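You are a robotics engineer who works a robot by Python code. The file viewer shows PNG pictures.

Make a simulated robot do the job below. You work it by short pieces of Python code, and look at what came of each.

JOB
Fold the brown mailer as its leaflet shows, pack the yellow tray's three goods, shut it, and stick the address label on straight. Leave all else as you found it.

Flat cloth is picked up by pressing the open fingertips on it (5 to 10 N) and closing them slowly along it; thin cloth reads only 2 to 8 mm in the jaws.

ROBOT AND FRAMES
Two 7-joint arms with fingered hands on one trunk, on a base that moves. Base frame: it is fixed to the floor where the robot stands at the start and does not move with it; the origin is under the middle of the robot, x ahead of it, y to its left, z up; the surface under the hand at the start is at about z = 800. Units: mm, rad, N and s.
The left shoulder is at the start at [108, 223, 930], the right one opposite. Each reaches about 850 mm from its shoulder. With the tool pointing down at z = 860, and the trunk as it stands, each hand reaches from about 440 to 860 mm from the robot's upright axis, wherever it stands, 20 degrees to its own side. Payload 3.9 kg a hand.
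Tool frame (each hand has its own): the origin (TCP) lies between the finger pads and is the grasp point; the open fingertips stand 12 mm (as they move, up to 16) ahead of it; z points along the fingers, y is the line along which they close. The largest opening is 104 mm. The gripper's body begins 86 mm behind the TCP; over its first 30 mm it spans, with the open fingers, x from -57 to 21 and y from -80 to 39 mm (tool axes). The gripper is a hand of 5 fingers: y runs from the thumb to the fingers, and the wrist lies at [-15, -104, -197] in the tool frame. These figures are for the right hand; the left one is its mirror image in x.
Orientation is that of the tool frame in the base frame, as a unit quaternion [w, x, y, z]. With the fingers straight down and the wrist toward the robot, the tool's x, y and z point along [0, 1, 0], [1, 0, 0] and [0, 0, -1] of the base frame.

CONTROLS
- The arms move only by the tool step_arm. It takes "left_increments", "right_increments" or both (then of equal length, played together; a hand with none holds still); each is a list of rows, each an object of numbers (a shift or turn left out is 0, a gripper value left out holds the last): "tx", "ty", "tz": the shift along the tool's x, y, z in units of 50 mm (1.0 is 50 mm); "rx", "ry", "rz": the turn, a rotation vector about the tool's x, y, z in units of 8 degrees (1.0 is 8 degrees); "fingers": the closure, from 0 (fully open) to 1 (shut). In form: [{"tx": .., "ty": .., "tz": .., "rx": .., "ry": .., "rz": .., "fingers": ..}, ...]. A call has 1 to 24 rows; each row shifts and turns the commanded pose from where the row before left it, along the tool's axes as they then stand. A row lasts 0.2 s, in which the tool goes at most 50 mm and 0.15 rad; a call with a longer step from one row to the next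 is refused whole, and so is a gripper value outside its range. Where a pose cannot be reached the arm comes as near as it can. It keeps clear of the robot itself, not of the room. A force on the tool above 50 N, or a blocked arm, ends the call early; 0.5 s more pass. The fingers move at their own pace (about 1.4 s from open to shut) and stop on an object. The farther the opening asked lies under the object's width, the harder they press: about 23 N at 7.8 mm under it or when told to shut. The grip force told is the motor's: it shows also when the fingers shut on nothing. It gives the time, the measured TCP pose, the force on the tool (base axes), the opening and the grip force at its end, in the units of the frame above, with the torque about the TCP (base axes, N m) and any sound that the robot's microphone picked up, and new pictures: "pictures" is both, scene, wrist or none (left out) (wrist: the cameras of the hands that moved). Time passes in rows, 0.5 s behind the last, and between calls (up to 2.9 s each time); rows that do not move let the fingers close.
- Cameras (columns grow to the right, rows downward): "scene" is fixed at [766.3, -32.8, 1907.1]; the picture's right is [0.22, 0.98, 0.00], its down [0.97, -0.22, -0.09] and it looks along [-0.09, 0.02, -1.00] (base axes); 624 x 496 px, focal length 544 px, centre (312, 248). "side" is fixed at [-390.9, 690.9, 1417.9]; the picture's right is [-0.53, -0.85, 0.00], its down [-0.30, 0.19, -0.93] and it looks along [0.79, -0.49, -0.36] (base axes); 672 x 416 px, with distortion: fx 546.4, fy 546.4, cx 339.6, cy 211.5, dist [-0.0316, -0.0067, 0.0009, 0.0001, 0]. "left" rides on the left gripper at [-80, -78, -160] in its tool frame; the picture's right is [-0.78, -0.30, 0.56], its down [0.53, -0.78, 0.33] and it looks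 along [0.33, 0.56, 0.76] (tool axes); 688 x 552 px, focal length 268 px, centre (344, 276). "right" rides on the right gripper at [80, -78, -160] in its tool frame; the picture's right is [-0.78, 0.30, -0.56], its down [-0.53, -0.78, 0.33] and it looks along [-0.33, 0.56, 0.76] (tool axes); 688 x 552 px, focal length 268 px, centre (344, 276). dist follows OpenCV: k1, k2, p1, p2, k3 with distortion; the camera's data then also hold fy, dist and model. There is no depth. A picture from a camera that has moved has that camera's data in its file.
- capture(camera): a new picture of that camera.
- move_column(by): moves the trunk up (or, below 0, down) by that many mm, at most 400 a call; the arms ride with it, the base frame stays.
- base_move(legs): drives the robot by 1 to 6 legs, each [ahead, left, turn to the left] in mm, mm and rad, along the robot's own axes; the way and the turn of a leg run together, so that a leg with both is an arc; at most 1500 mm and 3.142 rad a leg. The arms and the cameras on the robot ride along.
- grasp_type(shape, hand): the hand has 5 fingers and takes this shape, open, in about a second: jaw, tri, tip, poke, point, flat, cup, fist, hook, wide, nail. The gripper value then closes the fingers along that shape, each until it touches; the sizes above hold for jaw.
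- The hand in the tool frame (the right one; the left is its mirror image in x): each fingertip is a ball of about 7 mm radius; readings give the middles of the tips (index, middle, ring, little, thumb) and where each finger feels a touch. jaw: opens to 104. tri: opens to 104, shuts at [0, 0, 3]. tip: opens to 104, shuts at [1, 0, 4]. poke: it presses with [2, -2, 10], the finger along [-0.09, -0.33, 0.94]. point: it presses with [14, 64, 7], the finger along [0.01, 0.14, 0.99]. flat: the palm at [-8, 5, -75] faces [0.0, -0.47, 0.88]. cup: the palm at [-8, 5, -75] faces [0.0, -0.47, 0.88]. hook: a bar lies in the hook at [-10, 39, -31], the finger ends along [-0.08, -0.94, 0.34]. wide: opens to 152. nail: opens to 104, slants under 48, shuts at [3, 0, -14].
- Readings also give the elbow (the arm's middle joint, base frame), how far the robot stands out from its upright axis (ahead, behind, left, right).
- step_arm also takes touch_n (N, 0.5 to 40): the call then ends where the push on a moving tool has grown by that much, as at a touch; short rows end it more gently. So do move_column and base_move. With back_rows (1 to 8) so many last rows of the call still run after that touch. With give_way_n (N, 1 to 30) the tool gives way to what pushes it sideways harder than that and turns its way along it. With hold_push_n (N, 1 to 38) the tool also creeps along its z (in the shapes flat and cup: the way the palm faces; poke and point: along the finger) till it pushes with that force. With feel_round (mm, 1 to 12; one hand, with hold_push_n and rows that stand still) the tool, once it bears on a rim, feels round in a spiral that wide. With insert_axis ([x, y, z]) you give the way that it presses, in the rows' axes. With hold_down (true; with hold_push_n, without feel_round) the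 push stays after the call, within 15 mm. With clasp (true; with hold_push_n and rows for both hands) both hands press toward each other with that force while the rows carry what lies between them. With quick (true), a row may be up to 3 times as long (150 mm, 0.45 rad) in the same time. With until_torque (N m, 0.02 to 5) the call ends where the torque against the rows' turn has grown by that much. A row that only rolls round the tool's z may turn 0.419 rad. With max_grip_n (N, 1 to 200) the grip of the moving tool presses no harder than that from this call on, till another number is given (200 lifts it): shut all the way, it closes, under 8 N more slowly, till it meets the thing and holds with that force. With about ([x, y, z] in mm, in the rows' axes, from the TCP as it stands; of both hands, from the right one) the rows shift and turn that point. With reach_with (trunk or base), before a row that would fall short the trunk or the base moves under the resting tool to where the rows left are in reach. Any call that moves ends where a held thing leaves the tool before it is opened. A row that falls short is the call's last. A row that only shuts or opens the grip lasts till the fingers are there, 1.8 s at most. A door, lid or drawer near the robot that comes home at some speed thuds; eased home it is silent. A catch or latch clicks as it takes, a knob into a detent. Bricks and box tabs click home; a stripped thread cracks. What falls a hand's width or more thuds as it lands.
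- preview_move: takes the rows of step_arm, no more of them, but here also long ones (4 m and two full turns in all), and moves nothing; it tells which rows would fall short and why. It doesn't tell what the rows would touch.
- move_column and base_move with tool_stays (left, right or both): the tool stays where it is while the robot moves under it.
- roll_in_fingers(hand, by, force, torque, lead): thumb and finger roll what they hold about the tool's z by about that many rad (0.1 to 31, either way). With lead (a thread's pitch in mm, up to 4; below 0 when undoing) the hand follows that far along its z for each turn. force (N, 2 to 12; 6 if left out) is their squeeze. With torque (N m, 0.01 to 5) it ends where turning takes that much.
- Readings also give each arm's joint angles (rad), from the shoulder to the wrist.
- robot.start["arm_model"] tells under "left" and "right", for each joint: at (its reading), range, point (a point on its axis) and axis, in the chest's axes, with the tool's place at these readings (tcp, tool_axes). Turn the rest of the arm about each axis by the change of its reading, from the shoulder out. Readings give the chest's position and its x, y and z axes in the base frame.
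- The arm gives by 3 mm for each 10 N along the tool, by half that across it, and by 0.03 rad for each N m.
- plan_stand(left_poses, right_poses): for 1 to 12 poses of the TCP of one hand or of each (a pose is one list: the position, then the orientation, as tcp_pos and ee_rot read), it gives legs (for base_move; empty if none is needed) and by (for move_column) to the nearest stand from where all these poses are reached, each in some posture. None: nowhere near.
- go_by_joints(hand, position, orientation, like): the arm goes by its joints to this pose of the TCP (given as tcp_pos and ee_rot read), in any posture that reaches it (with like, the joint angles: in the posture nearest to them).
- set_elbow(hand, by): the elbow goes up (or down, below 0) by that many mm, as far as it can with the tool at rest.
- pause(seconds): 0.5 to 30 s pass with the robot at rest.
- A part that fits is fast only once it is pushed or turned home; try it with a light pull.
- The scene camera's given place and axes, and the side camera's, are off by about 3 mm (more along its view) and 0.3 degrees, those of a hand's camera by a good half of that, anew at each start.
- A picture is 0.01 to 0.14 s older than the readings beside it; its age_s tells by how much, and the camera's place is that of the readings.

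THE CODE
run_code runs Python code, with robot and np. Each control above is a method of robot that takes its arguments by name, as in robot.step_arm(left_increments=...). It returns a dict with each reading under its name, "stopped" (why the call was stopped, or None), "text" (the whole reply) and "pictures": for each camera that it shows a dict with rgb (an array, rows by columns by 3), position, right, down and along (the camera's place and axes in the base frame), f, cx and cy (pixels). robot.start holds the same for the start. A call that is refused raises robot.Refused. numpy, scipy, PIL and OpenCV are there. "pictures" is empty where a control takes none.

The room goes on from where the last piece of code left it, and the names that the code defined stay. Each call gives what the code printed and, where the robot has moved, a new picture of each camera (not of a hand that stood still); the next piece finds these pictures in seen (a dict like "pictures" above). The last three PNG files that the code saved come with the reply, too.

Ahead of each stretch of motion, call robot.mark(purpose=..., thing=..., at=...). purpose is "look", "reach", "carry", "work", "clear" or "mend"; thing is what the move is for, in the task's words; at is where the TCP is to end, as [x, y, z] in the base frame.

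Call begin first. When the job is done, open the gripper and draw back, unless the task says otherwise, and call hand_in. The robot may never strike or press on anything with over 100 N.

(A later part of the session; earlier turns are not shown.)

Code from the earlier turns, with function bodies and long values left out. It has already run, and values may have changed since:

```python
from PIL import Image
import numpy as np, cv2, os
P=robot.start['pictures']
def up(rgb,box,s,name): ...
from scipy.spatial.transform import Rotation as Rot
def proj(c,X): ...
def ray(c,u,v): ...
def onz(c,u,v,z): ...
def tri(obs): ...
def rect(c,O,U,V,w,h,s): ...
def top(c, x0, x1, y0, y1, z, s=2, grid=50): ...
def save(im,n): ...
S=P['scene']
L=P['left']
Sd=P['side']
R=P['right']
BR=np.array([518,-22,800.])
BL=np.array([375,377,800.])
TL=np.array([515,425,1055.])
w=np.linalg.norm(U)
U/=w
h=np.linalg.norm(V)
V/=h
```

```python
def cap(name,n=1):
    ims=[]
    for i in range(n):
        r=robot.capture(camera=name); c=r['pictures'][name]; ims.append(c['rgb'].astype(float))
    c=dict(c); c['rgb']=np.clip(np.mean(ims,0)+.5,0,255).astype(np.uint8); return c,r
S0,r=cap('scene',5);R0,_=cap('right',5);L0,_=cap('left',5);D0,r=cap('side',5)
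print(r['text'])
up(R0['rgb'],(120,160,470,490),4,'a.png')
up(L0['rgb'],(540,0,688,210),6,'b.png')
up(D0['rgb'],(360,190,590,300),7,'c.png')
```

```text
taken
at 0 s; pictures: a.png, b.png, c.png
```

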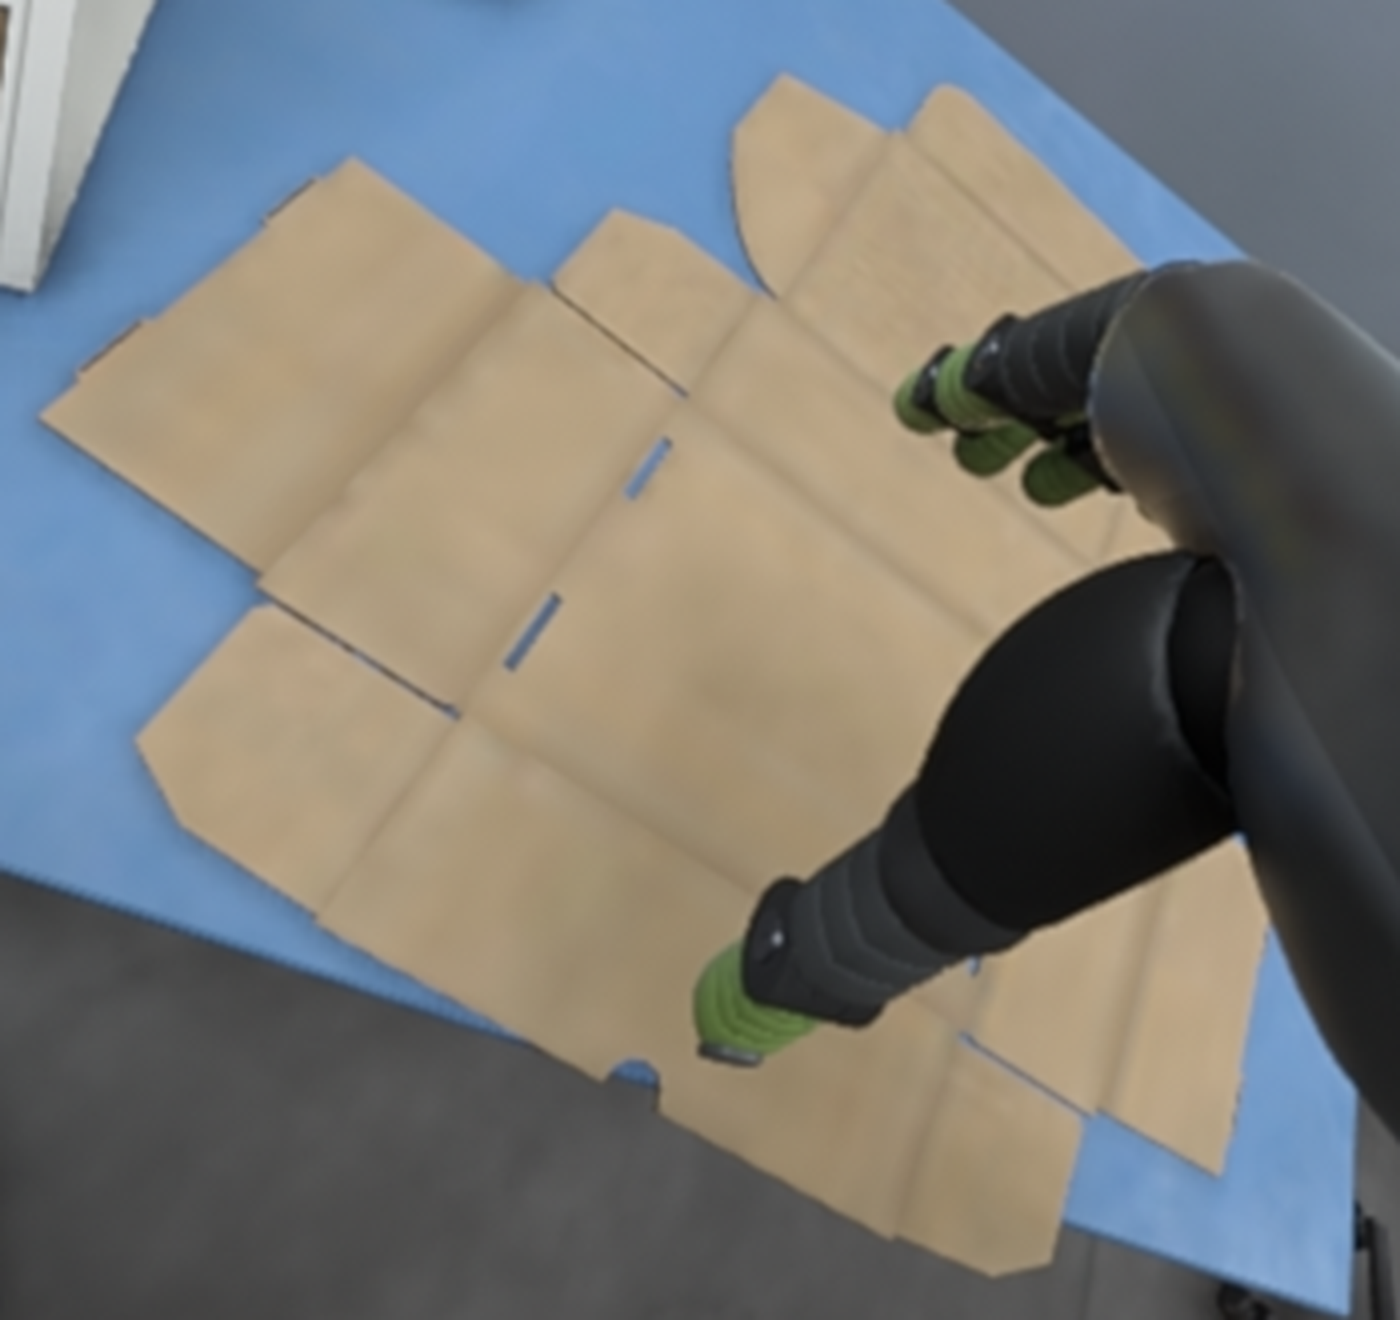

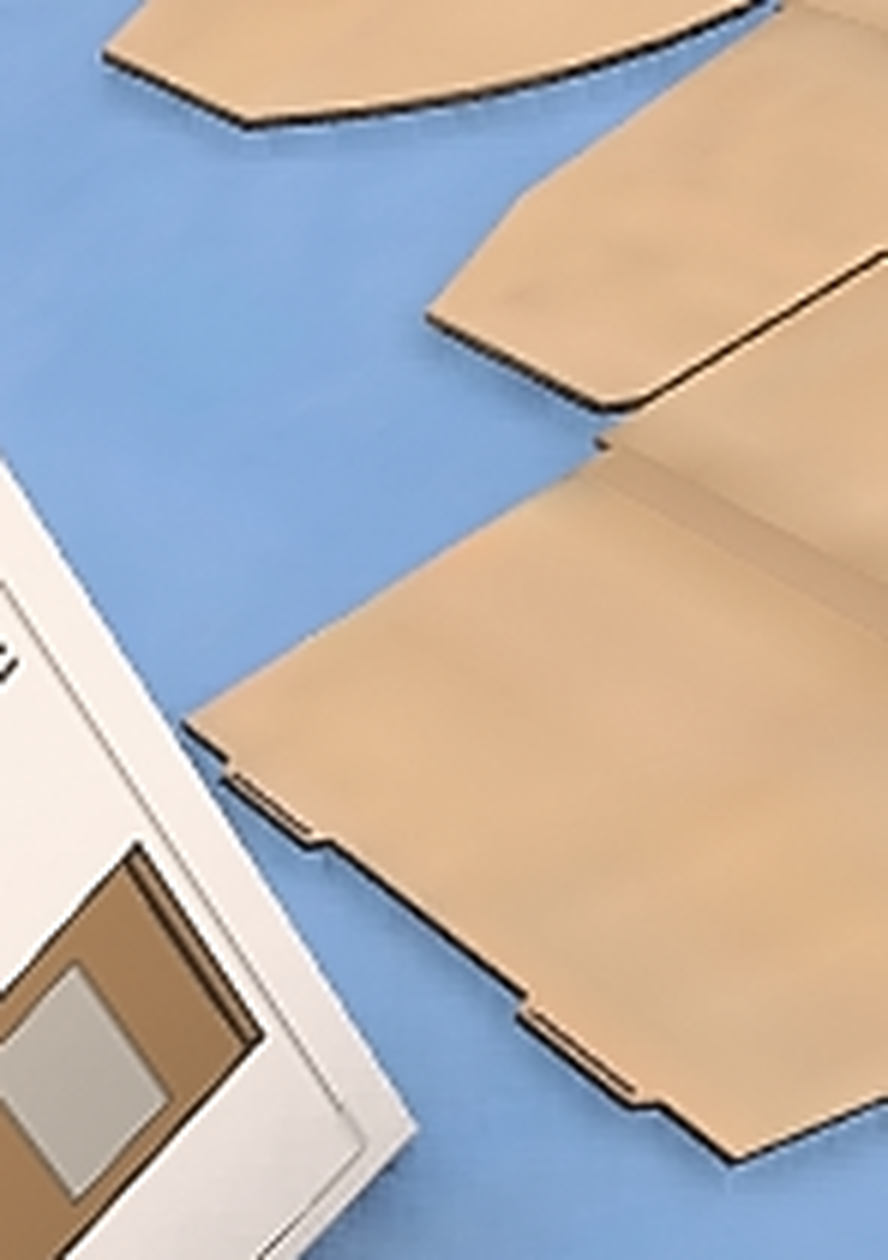

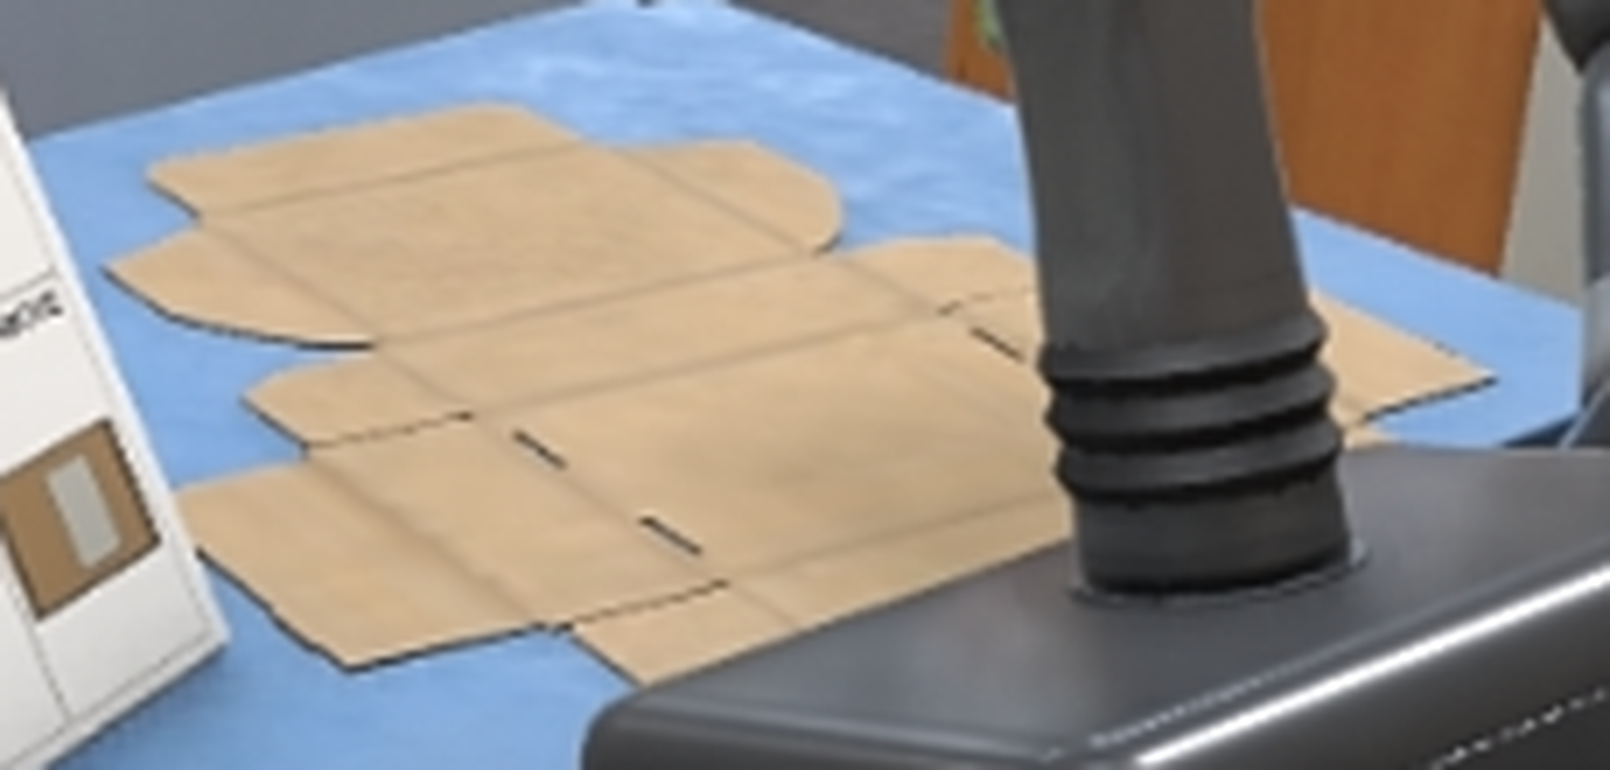

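```python
from scipy.optimize import least_squares
def cS(u,v): return (u/4,110+v/4)
def cR(u,v): return (120+u/4,160+v/4)
def cL(u,v): return (540+u/6,v/6)
def cD(u,v): return (360+u/7,190+v/7)
F={
'LIn':dict(S=cS(1090,216),R=cR(38,416),L=cL(737,1157),D=cD(347,665)),
'LIf':dict(S=cS(1120,487),R=cR(353,156),L=cL(184,719)),
'RIn':dict(S=cS(44,342),R=cR(1221,1177),D=cD(1496,377)),
'sl1':dict(S=cS(789,281),R=cR(510,668),D=cD(699,551)),
'sl2':dict(S=cS(795,339),R=cR(557,595),D=cD(643,519)),
'sl3':dict(S=cS(804,436),R=cR(630,497),D=cD(563,464)),
'sl4':dict(S=cS(811,495),R=cR(668,439),D=cD(517,433)),
'sr3':dict(S=cS(366,488),D=cD(1020,357)),
'sr4':dict(S=cS(371,549),D=cD(974,329)),
'eFL1':dict(S=cS(920,120),R=cR(135,740)),
'eFL2':dict(S=cS(868,101),R=cR(181,826)),
'eFR1':dict(S=cS(192,208),R=cR(1051,1264)),
'eFR2':dict(S=cS(240,176),R=cR(993,1277)),
'eBL1':dict(S=cS(975,625),R=cR(615,208),L=cL(428,314),D=cD(243,398)),
'eBL2':dict(S=cS(932,656),R=cR(674,228),L=cL(522,193),D=cD(273,378)),
'eBR1':dict(S=cS(236,716),D=cD(988,236)),
'wL1':dict(S=cS(973,903),R=cR(783,73),L=cL(103,51),D=cD(103,268)),
'wL2':dict(S=cS(962,795),R=cR(735,132),L=cL(247,121),D=cD(165,313)),
'wR1':dict(S=cS(292,988),D=cD(752,140)),
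'bFL':dict(S=cS(793,236),R=cR(461,716),D=cD(728,583)),
'bBL':dict(S=cS(826,538),R=cR(688,396),D=cD(472,414)),
'bFR':dict(S=cS(340,290),R=cR(958,1033)),
'bBR':dict(S=cS(368,594),D=cD(938,315)),
'fwL':dict(S=cS(777,104),R=cR(316,916)),
'fwR':dict(S=cS(328,158),R=cR(893,1240)),
'lidL':dict(S=cS(853,978),R=cR(895,128),D=cD(197,219)),
'lidR':dict(S=cS(424,1030),D=cD(590,145)),
'leaf':dict(S=(270+72/4,50+508/4),R=cR(30,292),L=cL(417,1130),D=cD(229,640)),
}
C0=dict(S=S0,R=R0,L=L0,D=D0)
def adj(c,p):
    c=dict(c); Rm=Rot.from_rotvec(p[3:]).as_matrix(); c['position']=c['position']+p[:3]
    for k in('right','down','along'): c[k]=Rm@c[k]
    return c
names=list(F); X0=np.array([tri([(C0[k],*uv) for k,uv in F[n].items()])[0] for n in names])
sig=dict(S=(3,.3),D=(3,.3),R=(1.7,.17),L=(1.7,.17))
def res(p):
    cs={k:adj(C0[k],p[6*i:6*i+6]) for i,k in enumerate('SRLD')}
    X=p[24:].reshape(-1,3); r=[]
    for n,x in zip(names,X):
        for k,uv in F[n].items(): r+=list((proj(cs[k],x)-uv)/0.4)
    for i,k in enumerate('SRLD'):
        r+=list(p[6*i:6*i+3]/sig[k][0])+list(p[6*i+3:6*i+6]/np.radians(sig[k][1]))
    zs=[x[2] for n,x in zip(names,X) if n[0] in 'sb']
    r+=list((np.array(zs)-np.mean(zs))/0.5)
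    return np.array(r)
so=least_squares(res,np.r_[np.zeros(24),X0.ravel()],x_scale='jac')
print(np.round(so.x[:24].reshape(4,6)*[1,1,1,57.3,57.3,57.3],2),np.sqrt(np.mean(so.fun**2)))
XX=dict(zip(names,so.x[24:].reshape(-1,3)))
for n in names: print(n,XX[n].round(1))
CAL={k:so.x[6*i:6*i+6] for i,k in enumerate('SRLD')}
```

```text
[[ 0.43  1.01 -3.03  0.37 -0.11  0.05]
 [ 0.25 -0.27  0.8  -0.05  0.05  0.08]
 [-0.01 -0.78  0.38 -0.07 -0.06 -0.13]
 [-1.18  2.28 -0.64 -0.13 -0.02  0.16]] 0.5655703940323102
LIn [485.9 -44.7 801. ]
LIf [626.5 -58.9 800.5]
RIn [ 433.3 -581.   800.6]
sl1 [ 485.  -203.2  801.4]
sl2 [ 515.9 -205.4  801.3]
sl3 [ 565.4 -211.3  801.3]
sl4 [ 596.1 -213.9  801.4]
sr3 [ 544.  -433.4  801.4]
sr4 [ 574.3 -437.4  801.3]
eFL1 [ 417.1 -120.3  801. ]
eFL2 [ 401.7 -143.9  802.1]
eFR1 [ 380.3 -495.7  798.9]
eFR2 [ 369.7 -467.9  800.4]
eBL1 [ 679.  -146.3  799.8]
eBL2 [ 689.2 -171.6  801.1]
eBR1 [ 642.6 -519.2  801. ]
wL1 [ 815.3 -176.3  799.7]
wL2 [ 761.6 -171.1  799.5]
wR1 [ 781.9 -516.1  801. ]
bFL [ 463.1 -196.7  801.3]
bBL [ 619.1 -211.9  801.2]
bFR [ 440.3 -426.7  801.1]
bBR [ 596.6 -442.5  800.9]
fwL [ 393.7 -189.2  804.1]
fwR [ 369.4 -422.9  796.7]
lidL [ 838.2 -242.3  800. ]
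lidR [ 817.5 -455.   800.1]
leaf [518.  -20.1 802.9]
at 0 s; pictures: none, as the robot has not moved
```

```python
def cal(c,k):
    return adj(c,CAL[k])
Sc=cal(S0,'S');Rc=cal(R0,'R');Lc=cal(L0,'L');Dc=cal(D0,'D')
Bc=np.mean([XX[n] for n in('bFL','bBL','bFR','bBR')],0); 
vv=(XX['LIn']-XX['RIn']); th=np.arctan2(vv[1],vv[0])-np.pi/2
print(Bc,np.degrees(th))
def frame(th): return np.array([np.cos(th),np.sin(th),0]),np.array([-np.sin(th),np.cos(th),0])
eu,ev=frame(th)
for n in names: d=XX[n]-Bc; print(n,round(d@eu,1),round(d@ev,1))
def topb(c,Bc,th,u0,u1,v0,v1,z,s=2,grid=20):
    eu,ev=frame(th); O=np.array([Bc[0],Bc[1],z])+u1*eu+v1*ev
    im=rect(c,O,-ev,-eu,v1-v0,u1-u0,s).copy()
    if grid:
        ov=im.copy()
        for x in np.arange(np.ceil(u0/grid)*grid,u1,grid):
            r=int((u1-x)*s); cv2.line(ov,(0,r),(im.shape[1],r),(255,0,0),1)
        for y in np.arange(np.ceil(v0/grid)*grid,v1,grid):
            q=int((v1-y)*s); cv2.line(ov,(q,0),(q,im.shape[0]),(255,0,0),1)
        im=cv2.addWeighted(im,0.8,ov,0.2,0)
        for x in np.arange(np.ceil(u0/grid)*grid,u1,grid):
            r=int((u1-x)*s); cv2.putText(im,str(int(x)),(2,r+4),0,0.4,(255,255,255),1)
        for y in np.arange(np.ceil(v0/grid)*grid,v1,grid):
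            q=int((v1-y)*s); cv2.putText(im,str(int(y)),(q-12,12),0,0.4,(255,255,255),1)
    return im
save(topb(Sc,Bc,th,-170,390,-290,290,801.2,2.5),'a.png')
save(topb(Rc,Bc,th,-170,390,-30,290,801.2,2.8),'b.png')
save(topb(Lc,Bc,th,-100,320,90,290,801.2,3.5),'c.png')
```

```text
[ 529.78931498 -319.41919075  801.14712718] -5.6041763938843765
LIn -70.5 269.1
LIf 70.9 268.7
RIn -70.5 -269.7
sl1 -55.9 111.3
sl2 -25.0 112.2
sl3 24.9 111.0
sl4 55.7 111.5
sr3 25.2 -112.1
sr4 55.9 -113.1
eFL1 -131.6 187.2
eFL2 -144.6 162.1
eFR1 -131.6 -190.0
eFR2 -144.8 -163.4
eBL1 131.6 186.9
eBL2 144.2 162.7
eBR1 131.8 -187.8
wL1 270.2 170.3
wL2 216.2 170.3
wR1 270.1 -171.1
bFL -78.4 115.7
bBL 78.4 115.8
bFR -78.6 -115.5
bBR 78.5 -115.9
fwL -148.1 116.3
fwR -149.6 -118.7
lidL 299.4 106.9
lidR 299.6 -106.8
leaf -41.0 296.7
at 0 s; pictures: a.png, b.png, c.png
```

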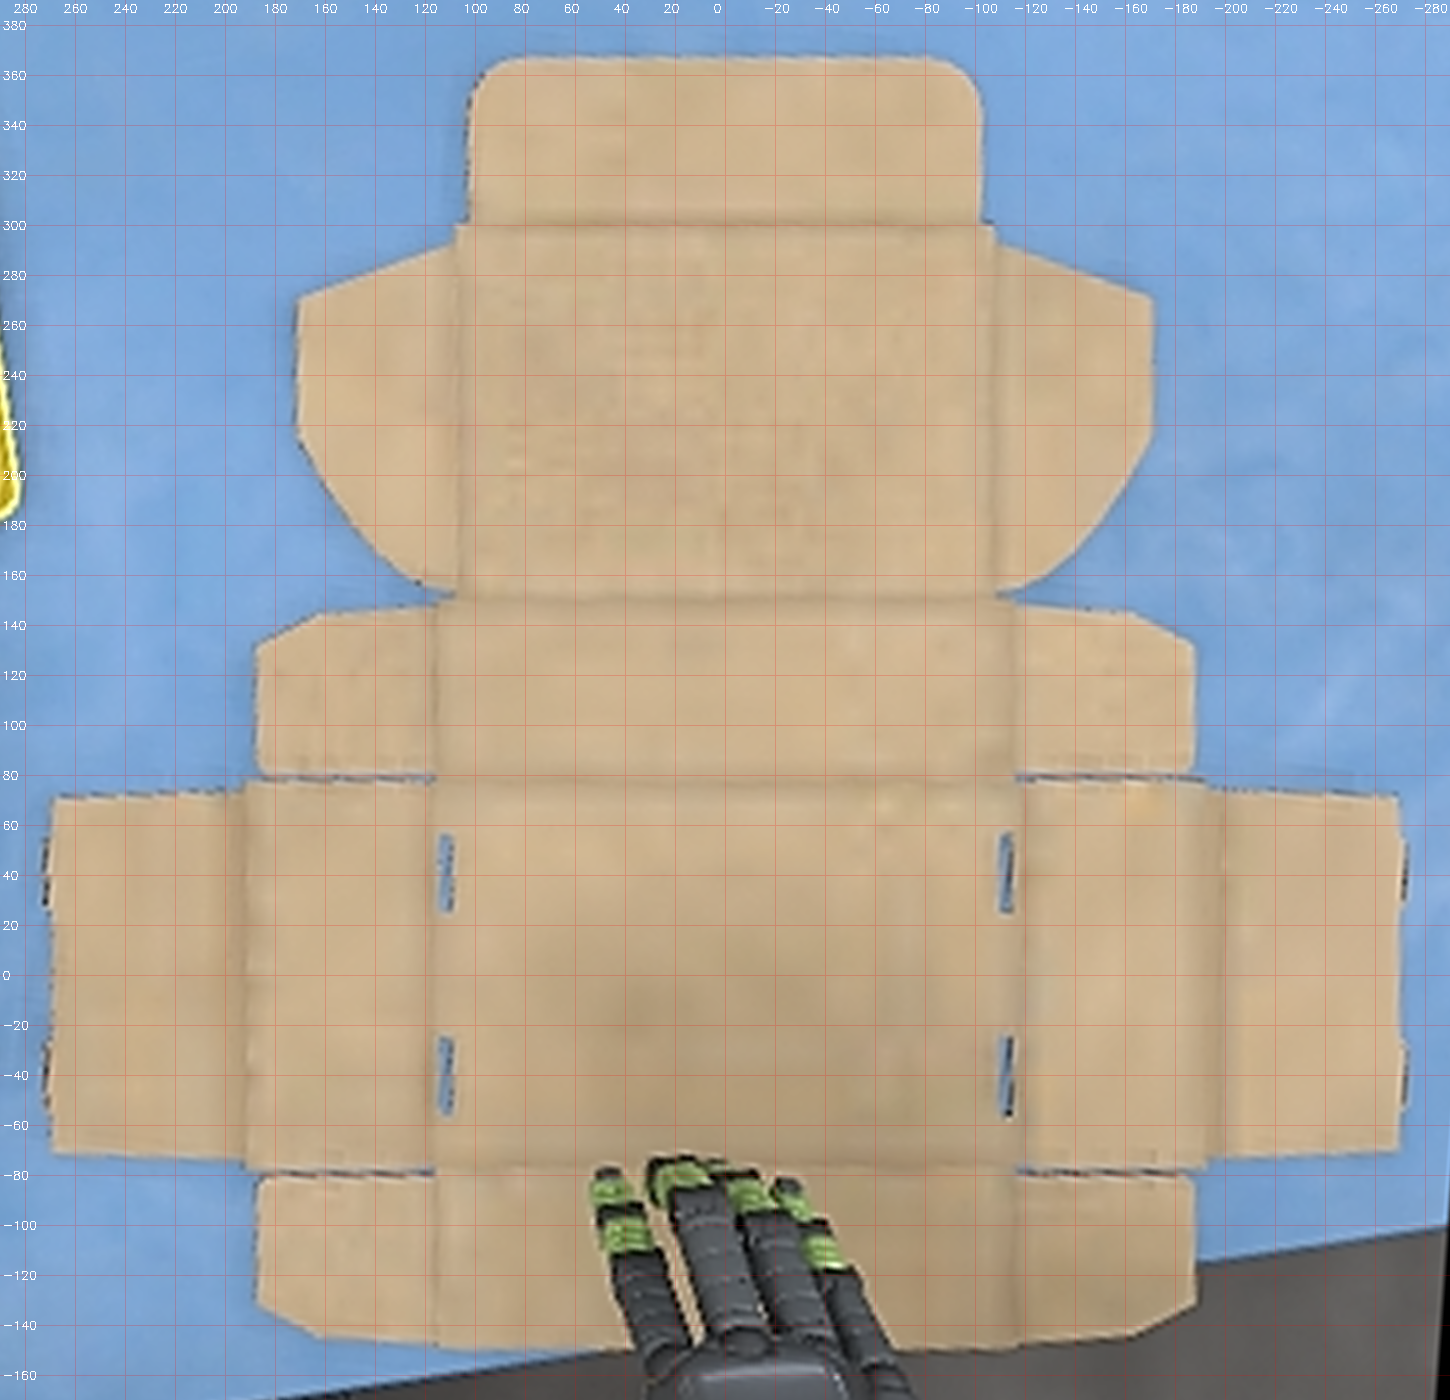

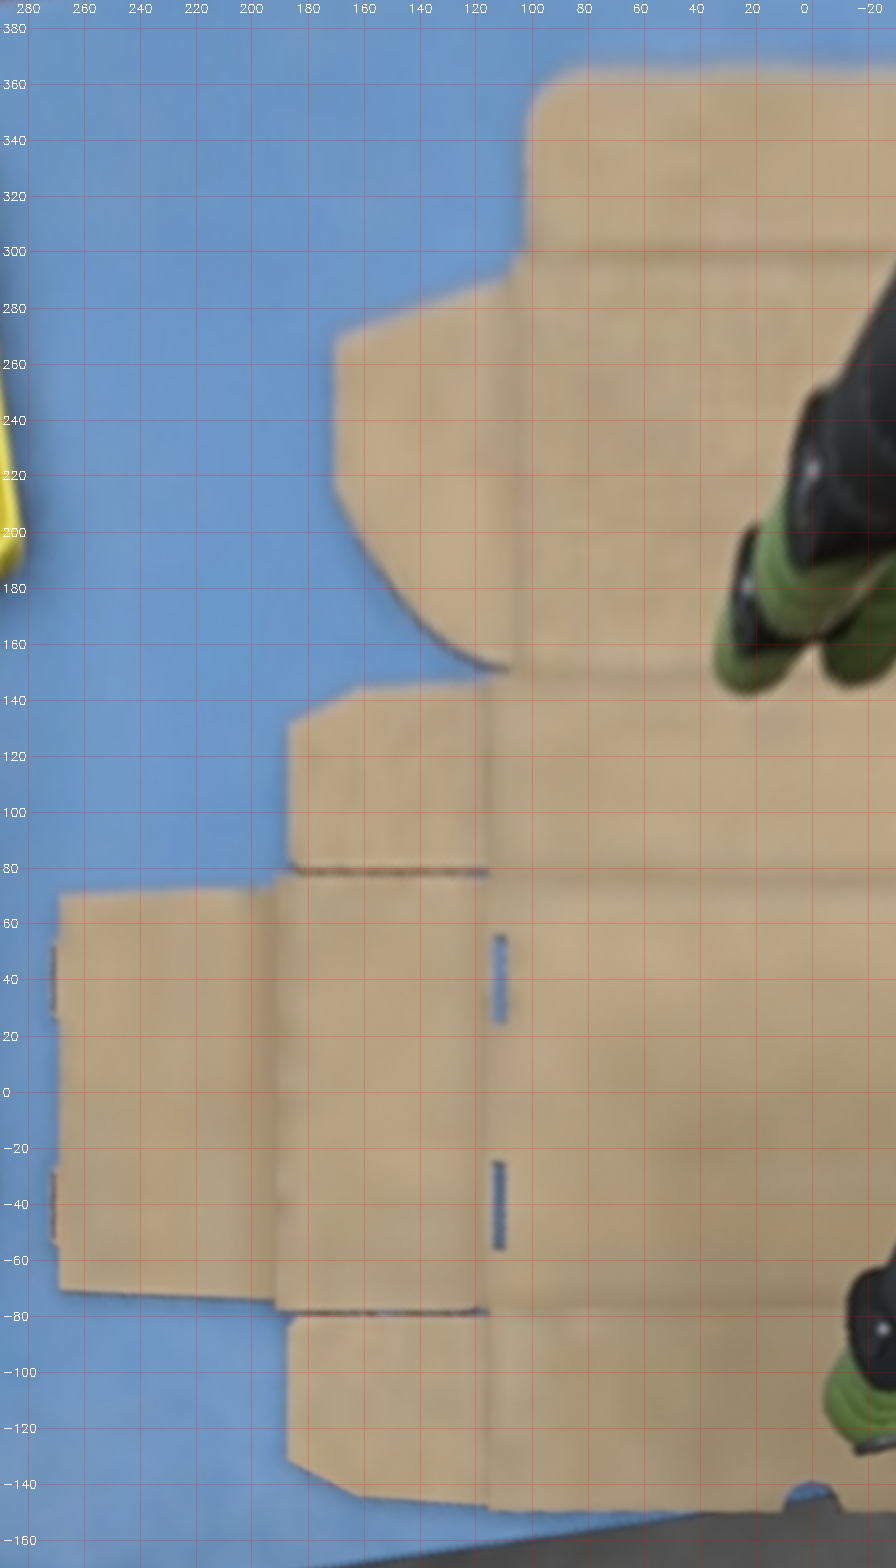

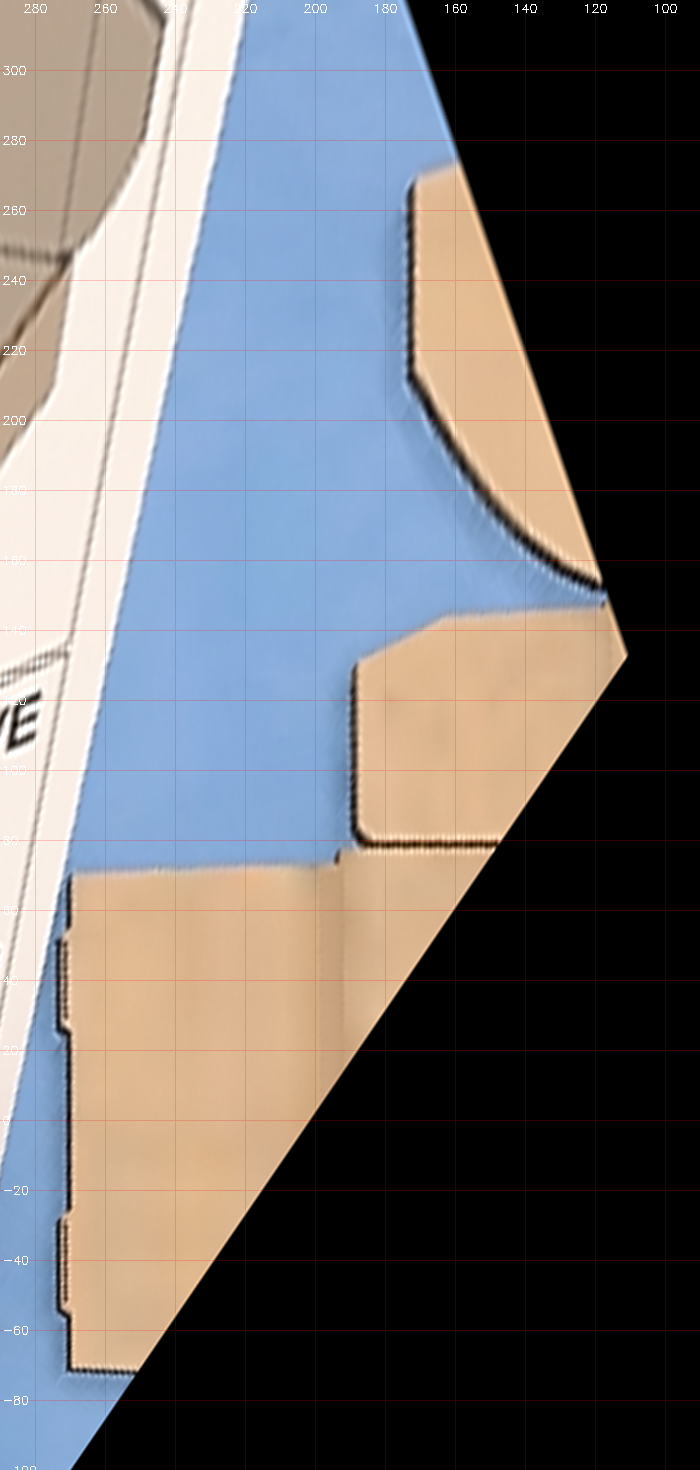

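```python
from scipy.spatial.transform import Slerp
from scipy.interpolate import PchipInterpolator
ST=dict(robot.start)
def q2R(q): return Rot.from_quat([q[1],q[2],q[3],q[0]]).as_matrix()
def R2q(Rm):
    q=Rot.from_matrix(Rm).as_quat(); return [float(q[3]),float(q[0]),float(q[1]),float(q[2])]
R00=np.array([[0,1,0],[1,0,0],[0,0,-1.]]).T
BOX=dict(c=np.array([Bc[0],Bc[1],800.]),th=th)
def W(u,v=None,z=None):
    if v is None: u,v,z=u
    eu,ev=frame(BOX['th']); return BOX['c']+u*eu+v*ev+np.array([0,0,z])
def Bx(p):
    eu,ev=frame(BOX['th']); d=np.asarray(p,float)-BOX['c']; return np.array([d@eu,d@ev,d[2]])
def Bd(d):
    eu,ev=frame(BOX['th']); d=np.asarray(d,float); return np.array([d@eu,d@ev,d[2]])
def ori(yaw=0,pitch=0,roll=0,world=False):
    # yaw to the left, pitch>0: tool z tips toward the fingers' side, roll>0: tool z tips to the hand's left
    t=0 if world else BOX['th']
    return Rot.from_euler('z',t+np.radians(yaw)).as_matrix()@Rot.from_euler('x',np.radians(roll)).as_matrix()@Rot.from_euler('y',-np.radians(pitch)).as_matrix()@R00
def cur(h): return np.array(ST[h+'_tcp_pos'],float),q2R(ST[h+'_ee_rot'])
def tips(h):
    p,Rm=cur(h); return p+np.array(ST[h+'_fingertips'])@Rm.T
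def upd(r,show=True):
    for k,v in r.items():
        if k not in('pictures',): ST[k]=v
    if show:
        print('t',r.get('t'),'stopped:',r.get('stopped'))
        for h in('left','right'):
            if h+'_tcp_pos' in r:
                print(' ',h[0],'tcpB',Bx(r[h+'_tcp_pos']).round(1),'F',Bd(r[h+'_contact_force']).round(1),'w',r.get(h+'_grip_width'),'gf',r.get(h+'_finger_force'),'idx',Bx(tips(h)[0]).round(1),'th',Bx(tips(h)[4]).round(1))
        known=('t:','left_tcp','left_ee','left_cont','left_mom','left_grip','left_finger','left_shape','left_joint','left_elbow','right_tcp','right_ee','right_cont','right_mom','right_grip','right_finger','right_shape','right_joint','right_elbow','trunk','robot x','stands out','chest')
        for l in r['text'].split('\n'):
            if not l.startswith(known): print('   |',l)
    return r
def rows_from(p,Rm,poses):
    rows=[]
    for q in poses:
        p2,R2=q[0],q[1]; t=Rm.T@(p2-p)/50; rv=Rot.from_matrix(Rm.T@R2).as_rotvec()/np.radians(8)
        d=dict(tx=float(t[0]),ty=float(t[1]),tz=float(t[2]),rx=float(rv[0]),ry=float(rv[1]),rz=float(rv[2]))
        if len(q)>2 and q[2] is not None: d['fingers']=float(np.clip(q[2],0,1))
        rows.append(d); p,Rm=p2,R2
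    return rows
AM=robot.start['arm_model']
def fk(h,q):
    m=AM[h]; Rm=np.eye(3); t=np.zeros(3); pts=[]
    for i in range(7):
        a=np.array(m['axis'][i]);a/=np.linalg.norm(a); p=np.array(m['point'][i]); pts.append(Rm@p+t)
        Ri=Rot.from_rotvec(a*(q[i]-m['at'][i])).as_matrix(); t=Rm@(p-Ri@p)+t; Rm=Rm@Ri
    return Rm@np.array(m['tcp'])+t,Rm@np.array(m['tool_axes']).T,np.array(pts)
def chest(): return np.array(ST['chest position']),np.array(ST['chest axes']).T
def ik(h,p,Rm,q0,ch=None,wq=2.):
    cp,cR=ch or chest(); pc=cR.T@(p-cp); Rc_=cR.T@Rm; rg=np.array(AM[h]['range']); q0=np.clip(q0,rg[:,0]+1e-3,rg[:,1]-1e-3)
    def f(q):
        a,b,_=fk(h,q); return np.r_[a-pc,200*Rot.from_matrix(b@Rc_.T).as_rotvec(),wq*(q-q0)]
    s=least_squares(f,q0,bounds=(rg[:,0],rg[:,1])); pts=fk(h,s.x)[2]@cR.T+cp
    return s.x,np.linalg.norm(s.fun[:6]),pts
def PS(p,Rm): return [float(x) for x in p]+R2q(Rm)
rp=[PS(W(-95,-85,15),ori(15,25)),PS(W(110,-170,12),ori(70,10)),PS(W(0,-250,12),ori(90,10)),PS(W(0,-100,160),ori(90,10)),PS(W(230,-150,15),ori(60,10))]
lp=[PS(W(0,40,12),ori(-70)),PS(W(0,250,12),ori(-90,10)),PS(W(0,100,160),ori(-90,10))]
print(robot.plan_stand(left_poses=lp,right_poses=rp))
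up(D0['rgb'],(150,270,480,416),4,'a.png')
up(L0['rgb'],(300,280,688,552),3,'b.png')
```

```text
{'stopped': None, 'text': 'legs: [[75.0, -450.0, 0.0]]\nby: 100.0', 'legs': [[75.0, -450.0, 0.0]], 'by': 100.0, 'pictures': {}}
at 0 s; pictures: scene, side, a.png, b.png
```

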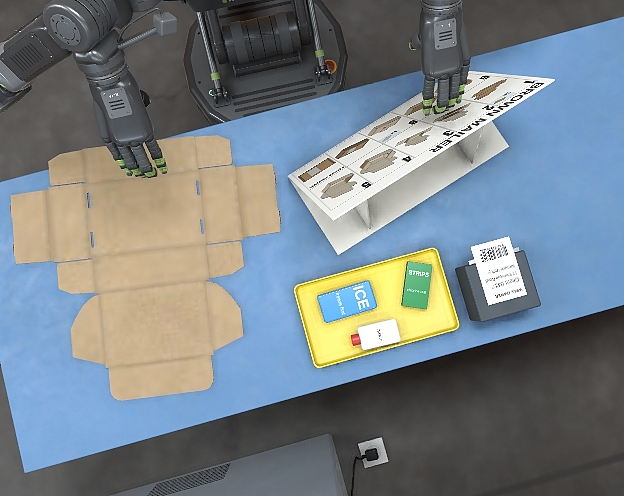

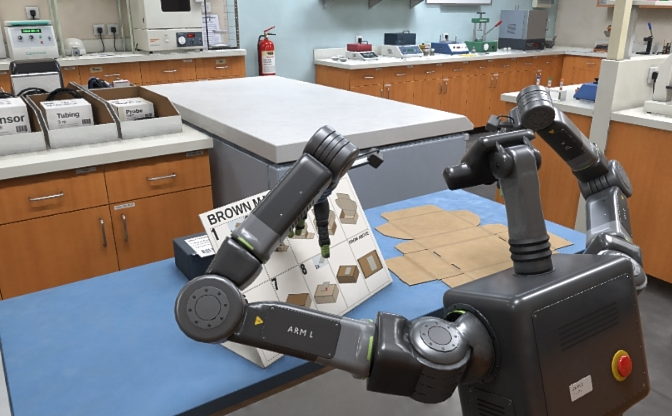

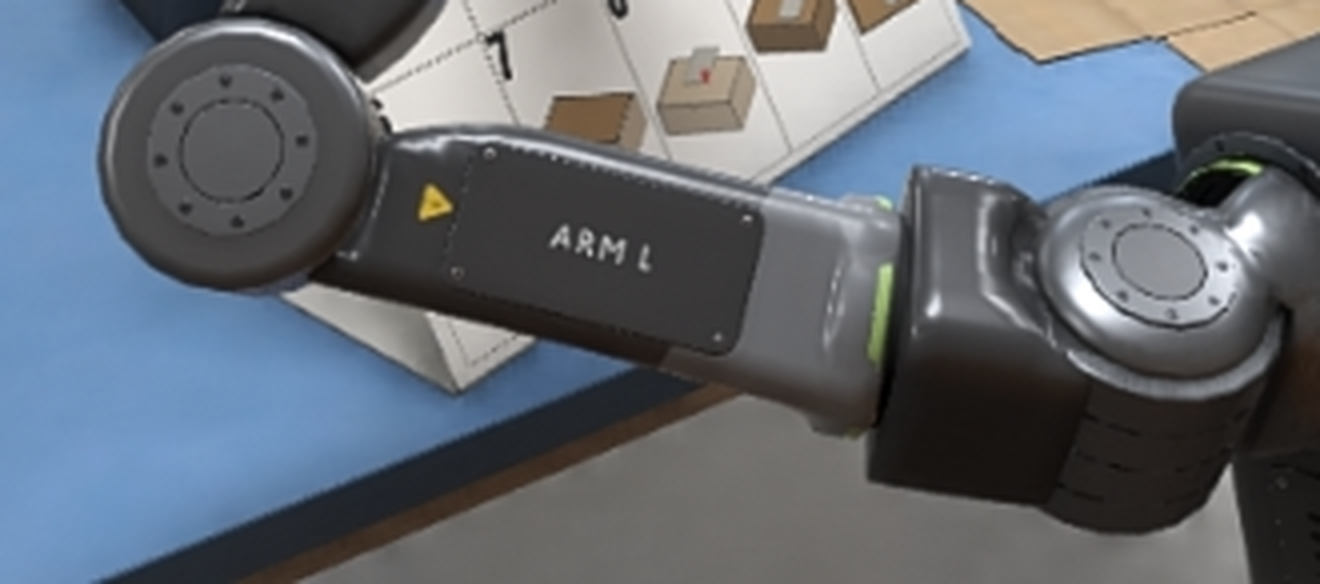

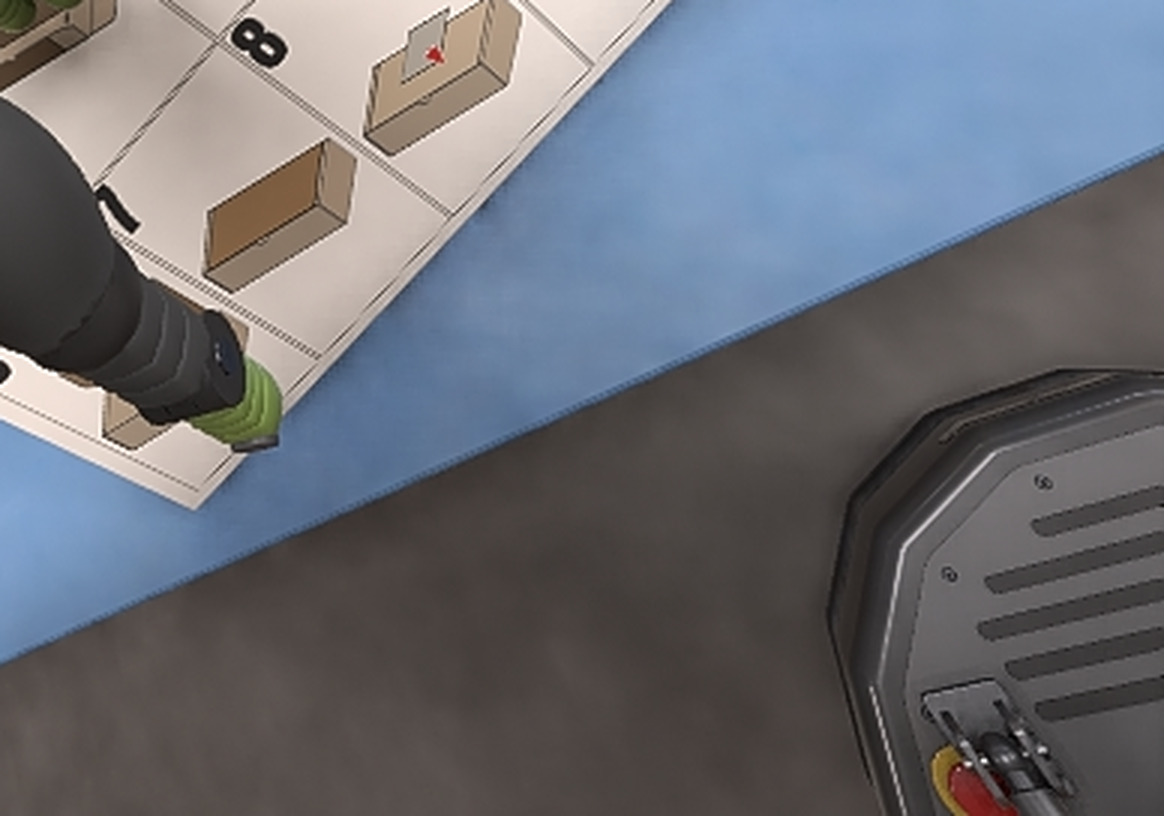

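```python
for uv in[(432,487),(464,466),(515,540),(470,515)]: print('chair',onz(Rc,*uv,50).round())
for uv in[(117,490),(80,420)]: print('base',onz(Rc,*uv,200).round())
print('table corners',onz(Rc,*cR(1350,1315),800).round(),onz(Sc,25,472,800).round(),onz(Sc,0,181,800).round(),onz(Sc,623,18,800).round())
def chest_at(u,v,yaw,z,tilt):
    Rz=Rot.from_euler('z',BOX['th']+np.radians(yaw)).as_matrix(); Ry=Rot.from_euler('y',np.radians(tilt)).as_matrix()
    return W(u,v,z-800)+Rz@np.array([70,0,0]),Rz@Ry
keys=[('right',W(-95,-85,15),ori(15,25)),('right',W(110,-170,12),ori(70,10)),('right',W(0,-250,12),ori(90,10)),('right',W(0,-100,160),ori(90,10)),('right',W(230,-150,15),ori(60,10)),('left',W(0,40,12),ori(-70)),('left',W(0,250,12),ori(-90,10)),('left',W(0,100,160),ori(-90,10))]
for (u,z,tl) in[(-480,1100,15),(-480,1170,10),(-430,1170,10),(-430,1250,5)]:
    print(u,z)
    for h,p,Rm in keys:
        q,e,pts=ik(h,p,Rm,np.array(ST[h+'_joint angles']),chest_at(u,0,0,z,tl),wq=.5)
        print('  ',h,round(e,1),q.round(2),Bx(pts[3]).round())
```

```text
chair [  427. -1508.    50.]
chair [  580. -1753.    50.]
chair [  339. -2241.    50.]
chair [  374. -1820.    50.]
base [ 164. -213.  200.]
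base [269. -51. 200.]
table corners [ 404. -675.  800.] [ 980. -648.  800.] [ 399. -598.  800.] [338. 749. 800.]
-480 1100
   right 38.9 [ 2.   -0.06 -2.57  2.51 -2.86  1.9  -0.47] [ -49. -194.  330.]
   right 18.7 [ 2.2   0.71 -2.57  1.6  -2.86 -0.44 -1.9 ] [-130. -429.  367.]
   right 108.3 [ 2.25  1.11 -2.57  2.19 -2.27  0.18 -3.  ] [-225. -511.  339.]
   right 79.5 [ 2.73  0.71 -2.57  2.3  -1.66  0.08 -3.  ] [-201. -428.  480.]
   right 58.9 [ 2.12  0.55 -2.44  1.5  -1.57  0.01 -3.  ] [ -95. -382.  358.]
   left 0.0 [ 1.4   0.72 -1.32  2.02  1.24 -1.02  0.03] [-136.  423.  186.]
   left 0.0 [ 0.98  1.12 -0.8   1.75  1.99 -1.25 -1.2 ] [-261.  512.  183.]
   left 0.0 [ 1.33  0.77 -0.76  1.93  1.81 -1.4  -0.53] [-152.  441.  186.]
-480 1170
   right 38.6 [ 1.78 -0.03 -2.57  2.45 -2.86  1.88 -0.53] [ -46. -203.  359.]
   right 0.0 [ 1.96  0.64 -2.57  1.49 -2.85 -0.43 -1.95] [-106. -409.  405.]
   right 59.6 [ 1.85  0.95 -2.57  1.56 -2.86 -0.75 -2.44] [-174. -484.  368.]
   right 62.2 [ 2.42  0.7  -2.57  2.23 -1.81  0.04 -3.  ] [-162. -425.  513.]
   right 0.0 [ 1.82  0.37 -2.57  0.97 -2.76 -0.57 -1.72] [ -63. -330.  372.]
   left 0.0 [ 1.24  0.7  -1.47  1.93  1.14 -0.85  0.  ] [-141.  420.  240.]
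   left 0.0 [ 0.79  1.06 -0.84  1.65  1.94 -1.17 -1.34] [-262.  502.  230.]
   left 0.0 [ 1.15  0.84 -0.9   1.94  1.76 -1.23 -0.65] [-174.  456.  246.]
-430 1170
   right 38.4 [ 1.69 -0.08 -2.57  2.51 -2.86  2.01 -0.5 ] [   1. -187.  328.]
   right 2.8 [ 1.99  0.76 -2.57  1.71 -2.86 -0.3  -2.03] [ -81. -440.  408.]
   right 71.1 [ 1.84  1.1  -2.57  1.77 -2.86 -0.58 -2.57] [-163. -509.  362.]
   right 50.3 [ 2.45  0.75 -2.57  2.35 -1.81  0.1  -3.  ] [-125. -439.  512.]
   right 0.0 [ 1.92  0.48 -2.57  1.28 -2.7  -0.4  -1.85] [ -29. -365.  398.]
   left 0.0 [ 1.24  0.76 -1.53  2.1   0.99 -0.85  0.18] [-102.  433.  242.]
   left 0.0 [ 0.86  1.24 -1.08  1.84  2.06 -0.97 -1.38] [-239.  528.  275.]
   left 0.0 [ 1.15  0.95 -0.96  2.14  1.77 -1.13 -0.56] [-148.  481.  260.]
-430 1250
   right 62.3 [ 1.38 -0.07 -2.57  2.26 -2.86  1.98 -0.58] [ -14. -189.  341.]
   right 0.0 [ 1.66  0.68 -2.52  1.53 -2.62 -0.33 -2.34] [ -60. -420.  432.]
   right 34.9 [ 1.6   0.97 -2.57  1.63 -2.86 -0.57 -2.6 ] [-130. -487.  420.]
   right 34.0 [ 2.1   0.73 -2.57  2.22 -2.    0.03 -3.  ] [ -89. -434.  539.]
   right 0.0 [ 1.59  0.43 -2.5   1.08 -2.63 -0.43 -2.  ] [ -22. -349.  411.]
   left 0.0 [ 1.06  0.71 -1.66  1.93  0.86 -0.67  0.17] [-106.  420.  298.]
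   left 0.0 [ 0.53  1.09 -0.93  1.66  1.96 -0.97 -1.51] [-240.  505.  302.]
   left 0.0 [ 0.99  0.97 -1.15  2.07  1.69 -0.94 -0.71] [-161.  484.  330.]
at 0 s; pictures: none, as the robot has not moved
```

```python
robot.mark(purpose='reach',thing='brown mailer',at=[float(x) for x in cur('right')[0]])
r=upd(robot.move_column(by=250,tool_stays='both'))
print(r['text'])
```

```text
t 4.3 stopped: None
  l tcpB [-142.   548.9  194.5] F [-1.   0.4  0.6] w 103.6 gf 0.0 idx [-83.4 549.4 191. ] th [-201.4  543.   193.3]
  r tcpB [-88.8  85.9 223.6] F [ 0.4 -0.3  0.5] w 103.7 gf 0.1 idx [-31.7  97.7 220.6] th [-147.5   80.1  221.5]
t: 4.3
left_tcp_pos: [442.1, 240.7, 994.5]
left_ee_rot: [-0.001, 0.707, 0.707, -0.001]
left_contact_force: [-1.0, 0.5, 0.6]
left_moment: [0.0, 0.03, 0.01]
left_grip_width: 103.6
left_finger_force: 0.0
left_shape: jaw
left_fingertips: [[-5.2, 58.3, 3.3], [11.6, 59.8, 3.3], [28.8, 59.9, 0.2], [42.9, 57.3, -18.8], [0.0, -59.7, 1.4]]
left_joint angles: [1.367, 1.121, -1.363, 2.194, 0.927, -1.325, 1.115]
left_elbow: [173.3, 510.4, 1177.3]
right_tcp_pos: [449.8, -225.3, 1023.6]
right_ee_rot: [-0.001, 0.707, 0.707, -0.001]
right_contact_force: [0.4, -0.3, 0.5]
right_moment: [0.01, -0.01, 0.01]
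right_grip_width: 103.7
right_finger_force: 0.1
right_shape: jaw
right_fingertips: [[6.2, 58.0, 2.8], [-12.1, 58.6, 4.0], [-28.1, 59.2, 0.3], [-43.4, 57.4, -19.3], [0.0, -59.0, 2.3]]
right_joint angles: [1.51, 1.063, -1.428, 2.168, -2.14, 1.365, -2.004]
right_elbow: [191.4, -501.3, 1198.1]
trunk travel left (down, up): [-325.0, 66.0]
robot x, y, heading: [1.6, 0.3, -0.0]
stands out: [526.0, 354.0, 578.0, 567.0]
chest position: [-22.8, -0.5, 1207.6]
chest axes: [[0.9998, 0.0, -0.0193], [0.0, 1.0, -0.0001], [0.0193, 0.0001, 0.9998]]
at 4 s; pictures: scene, side
```

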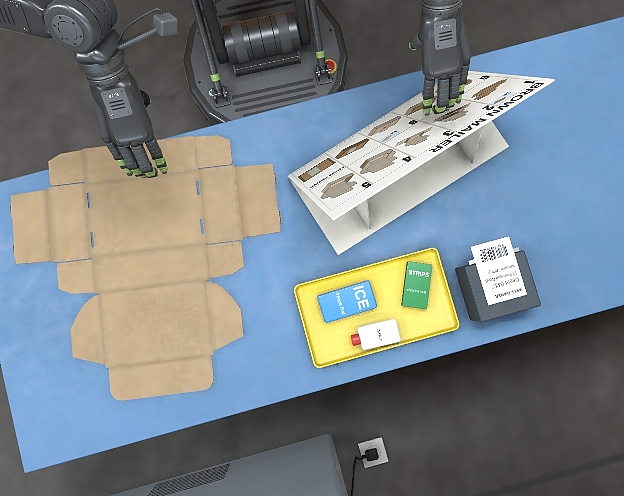

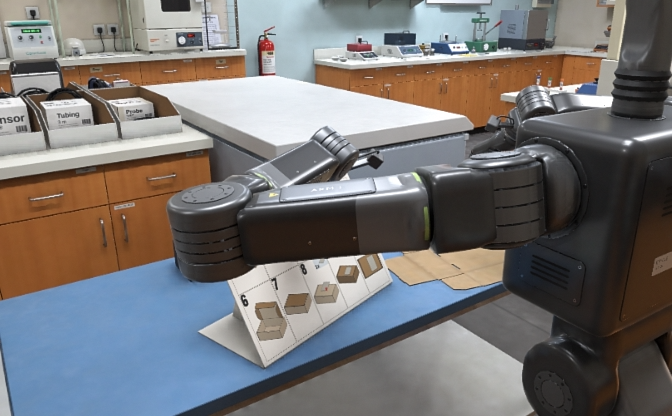

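```python
D1,_=cap('side',5);D1=cal(D1,'D');S1,_=cap('scene',3);S1=cal(S1,'S')
save(rect(D1,TL-10*U+140*V,U,V,w*0.65,h-130,5),'a.png')
up(D1['rgb'],(150,240,672,416),3,'b.png')
for uv in[(452,323),(520,368),(330,375),(300,416)]:
    print(uv,[onz(D1,*uv,z).round() for z in(0,200)])
for uv in[(262,130),(300,122),(215,125),(186,70),(347,70)]: print(onz(S1,*uv,220).round())
```

```text
Traceback (most recent call last):
  File "code10", line 3, in <module>
    save(rect(D1,TL-10*U+140*V,U,V,w*0.65,h-130,5),'a.png')
                                          ~^~~~
TypeError: unsupported operand type(s) for -: 'str' and 'int'
at 4 s; pictures: none, as the robot has not moved
```

```python
save(rect(D1,TL-10*U+140*V,U,V,280,165,5),'a.png')
up(D1['rgb'],(150,240,672,416),3,'b.png')
for uv in[(452,323),(520,368),(330,375),(300,416)]:
    print(uv,[onz(D1,*uv,z).round() for z in(0,200)])
for uv in[(262,130),(300,122),(215,125),(186,70),(347,70)]: print(onz(S1,*uv,220).round())
```

```text
(452, 323) [array([1226., -941.,    0.]), array([ 997., -710.,  200.])]
(520, 368) [array([ 816., -945.,    0.]), array([ 646., -714.,  200.])]
(330, 375) [array([1196., -247.,    0.]), array([ 972., -115.,  200.])]
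(300, 416) [array([1049.,  -31.,    0.]), array([845.,  72., 200.])]
[223. -61. 220.]
[223.  62. 220.]
[ 175. -203.  220.]
[ -21. -256.  220.]
[ 89. 246. 220.]
at 4 s; pictures: a.png, b.png
```

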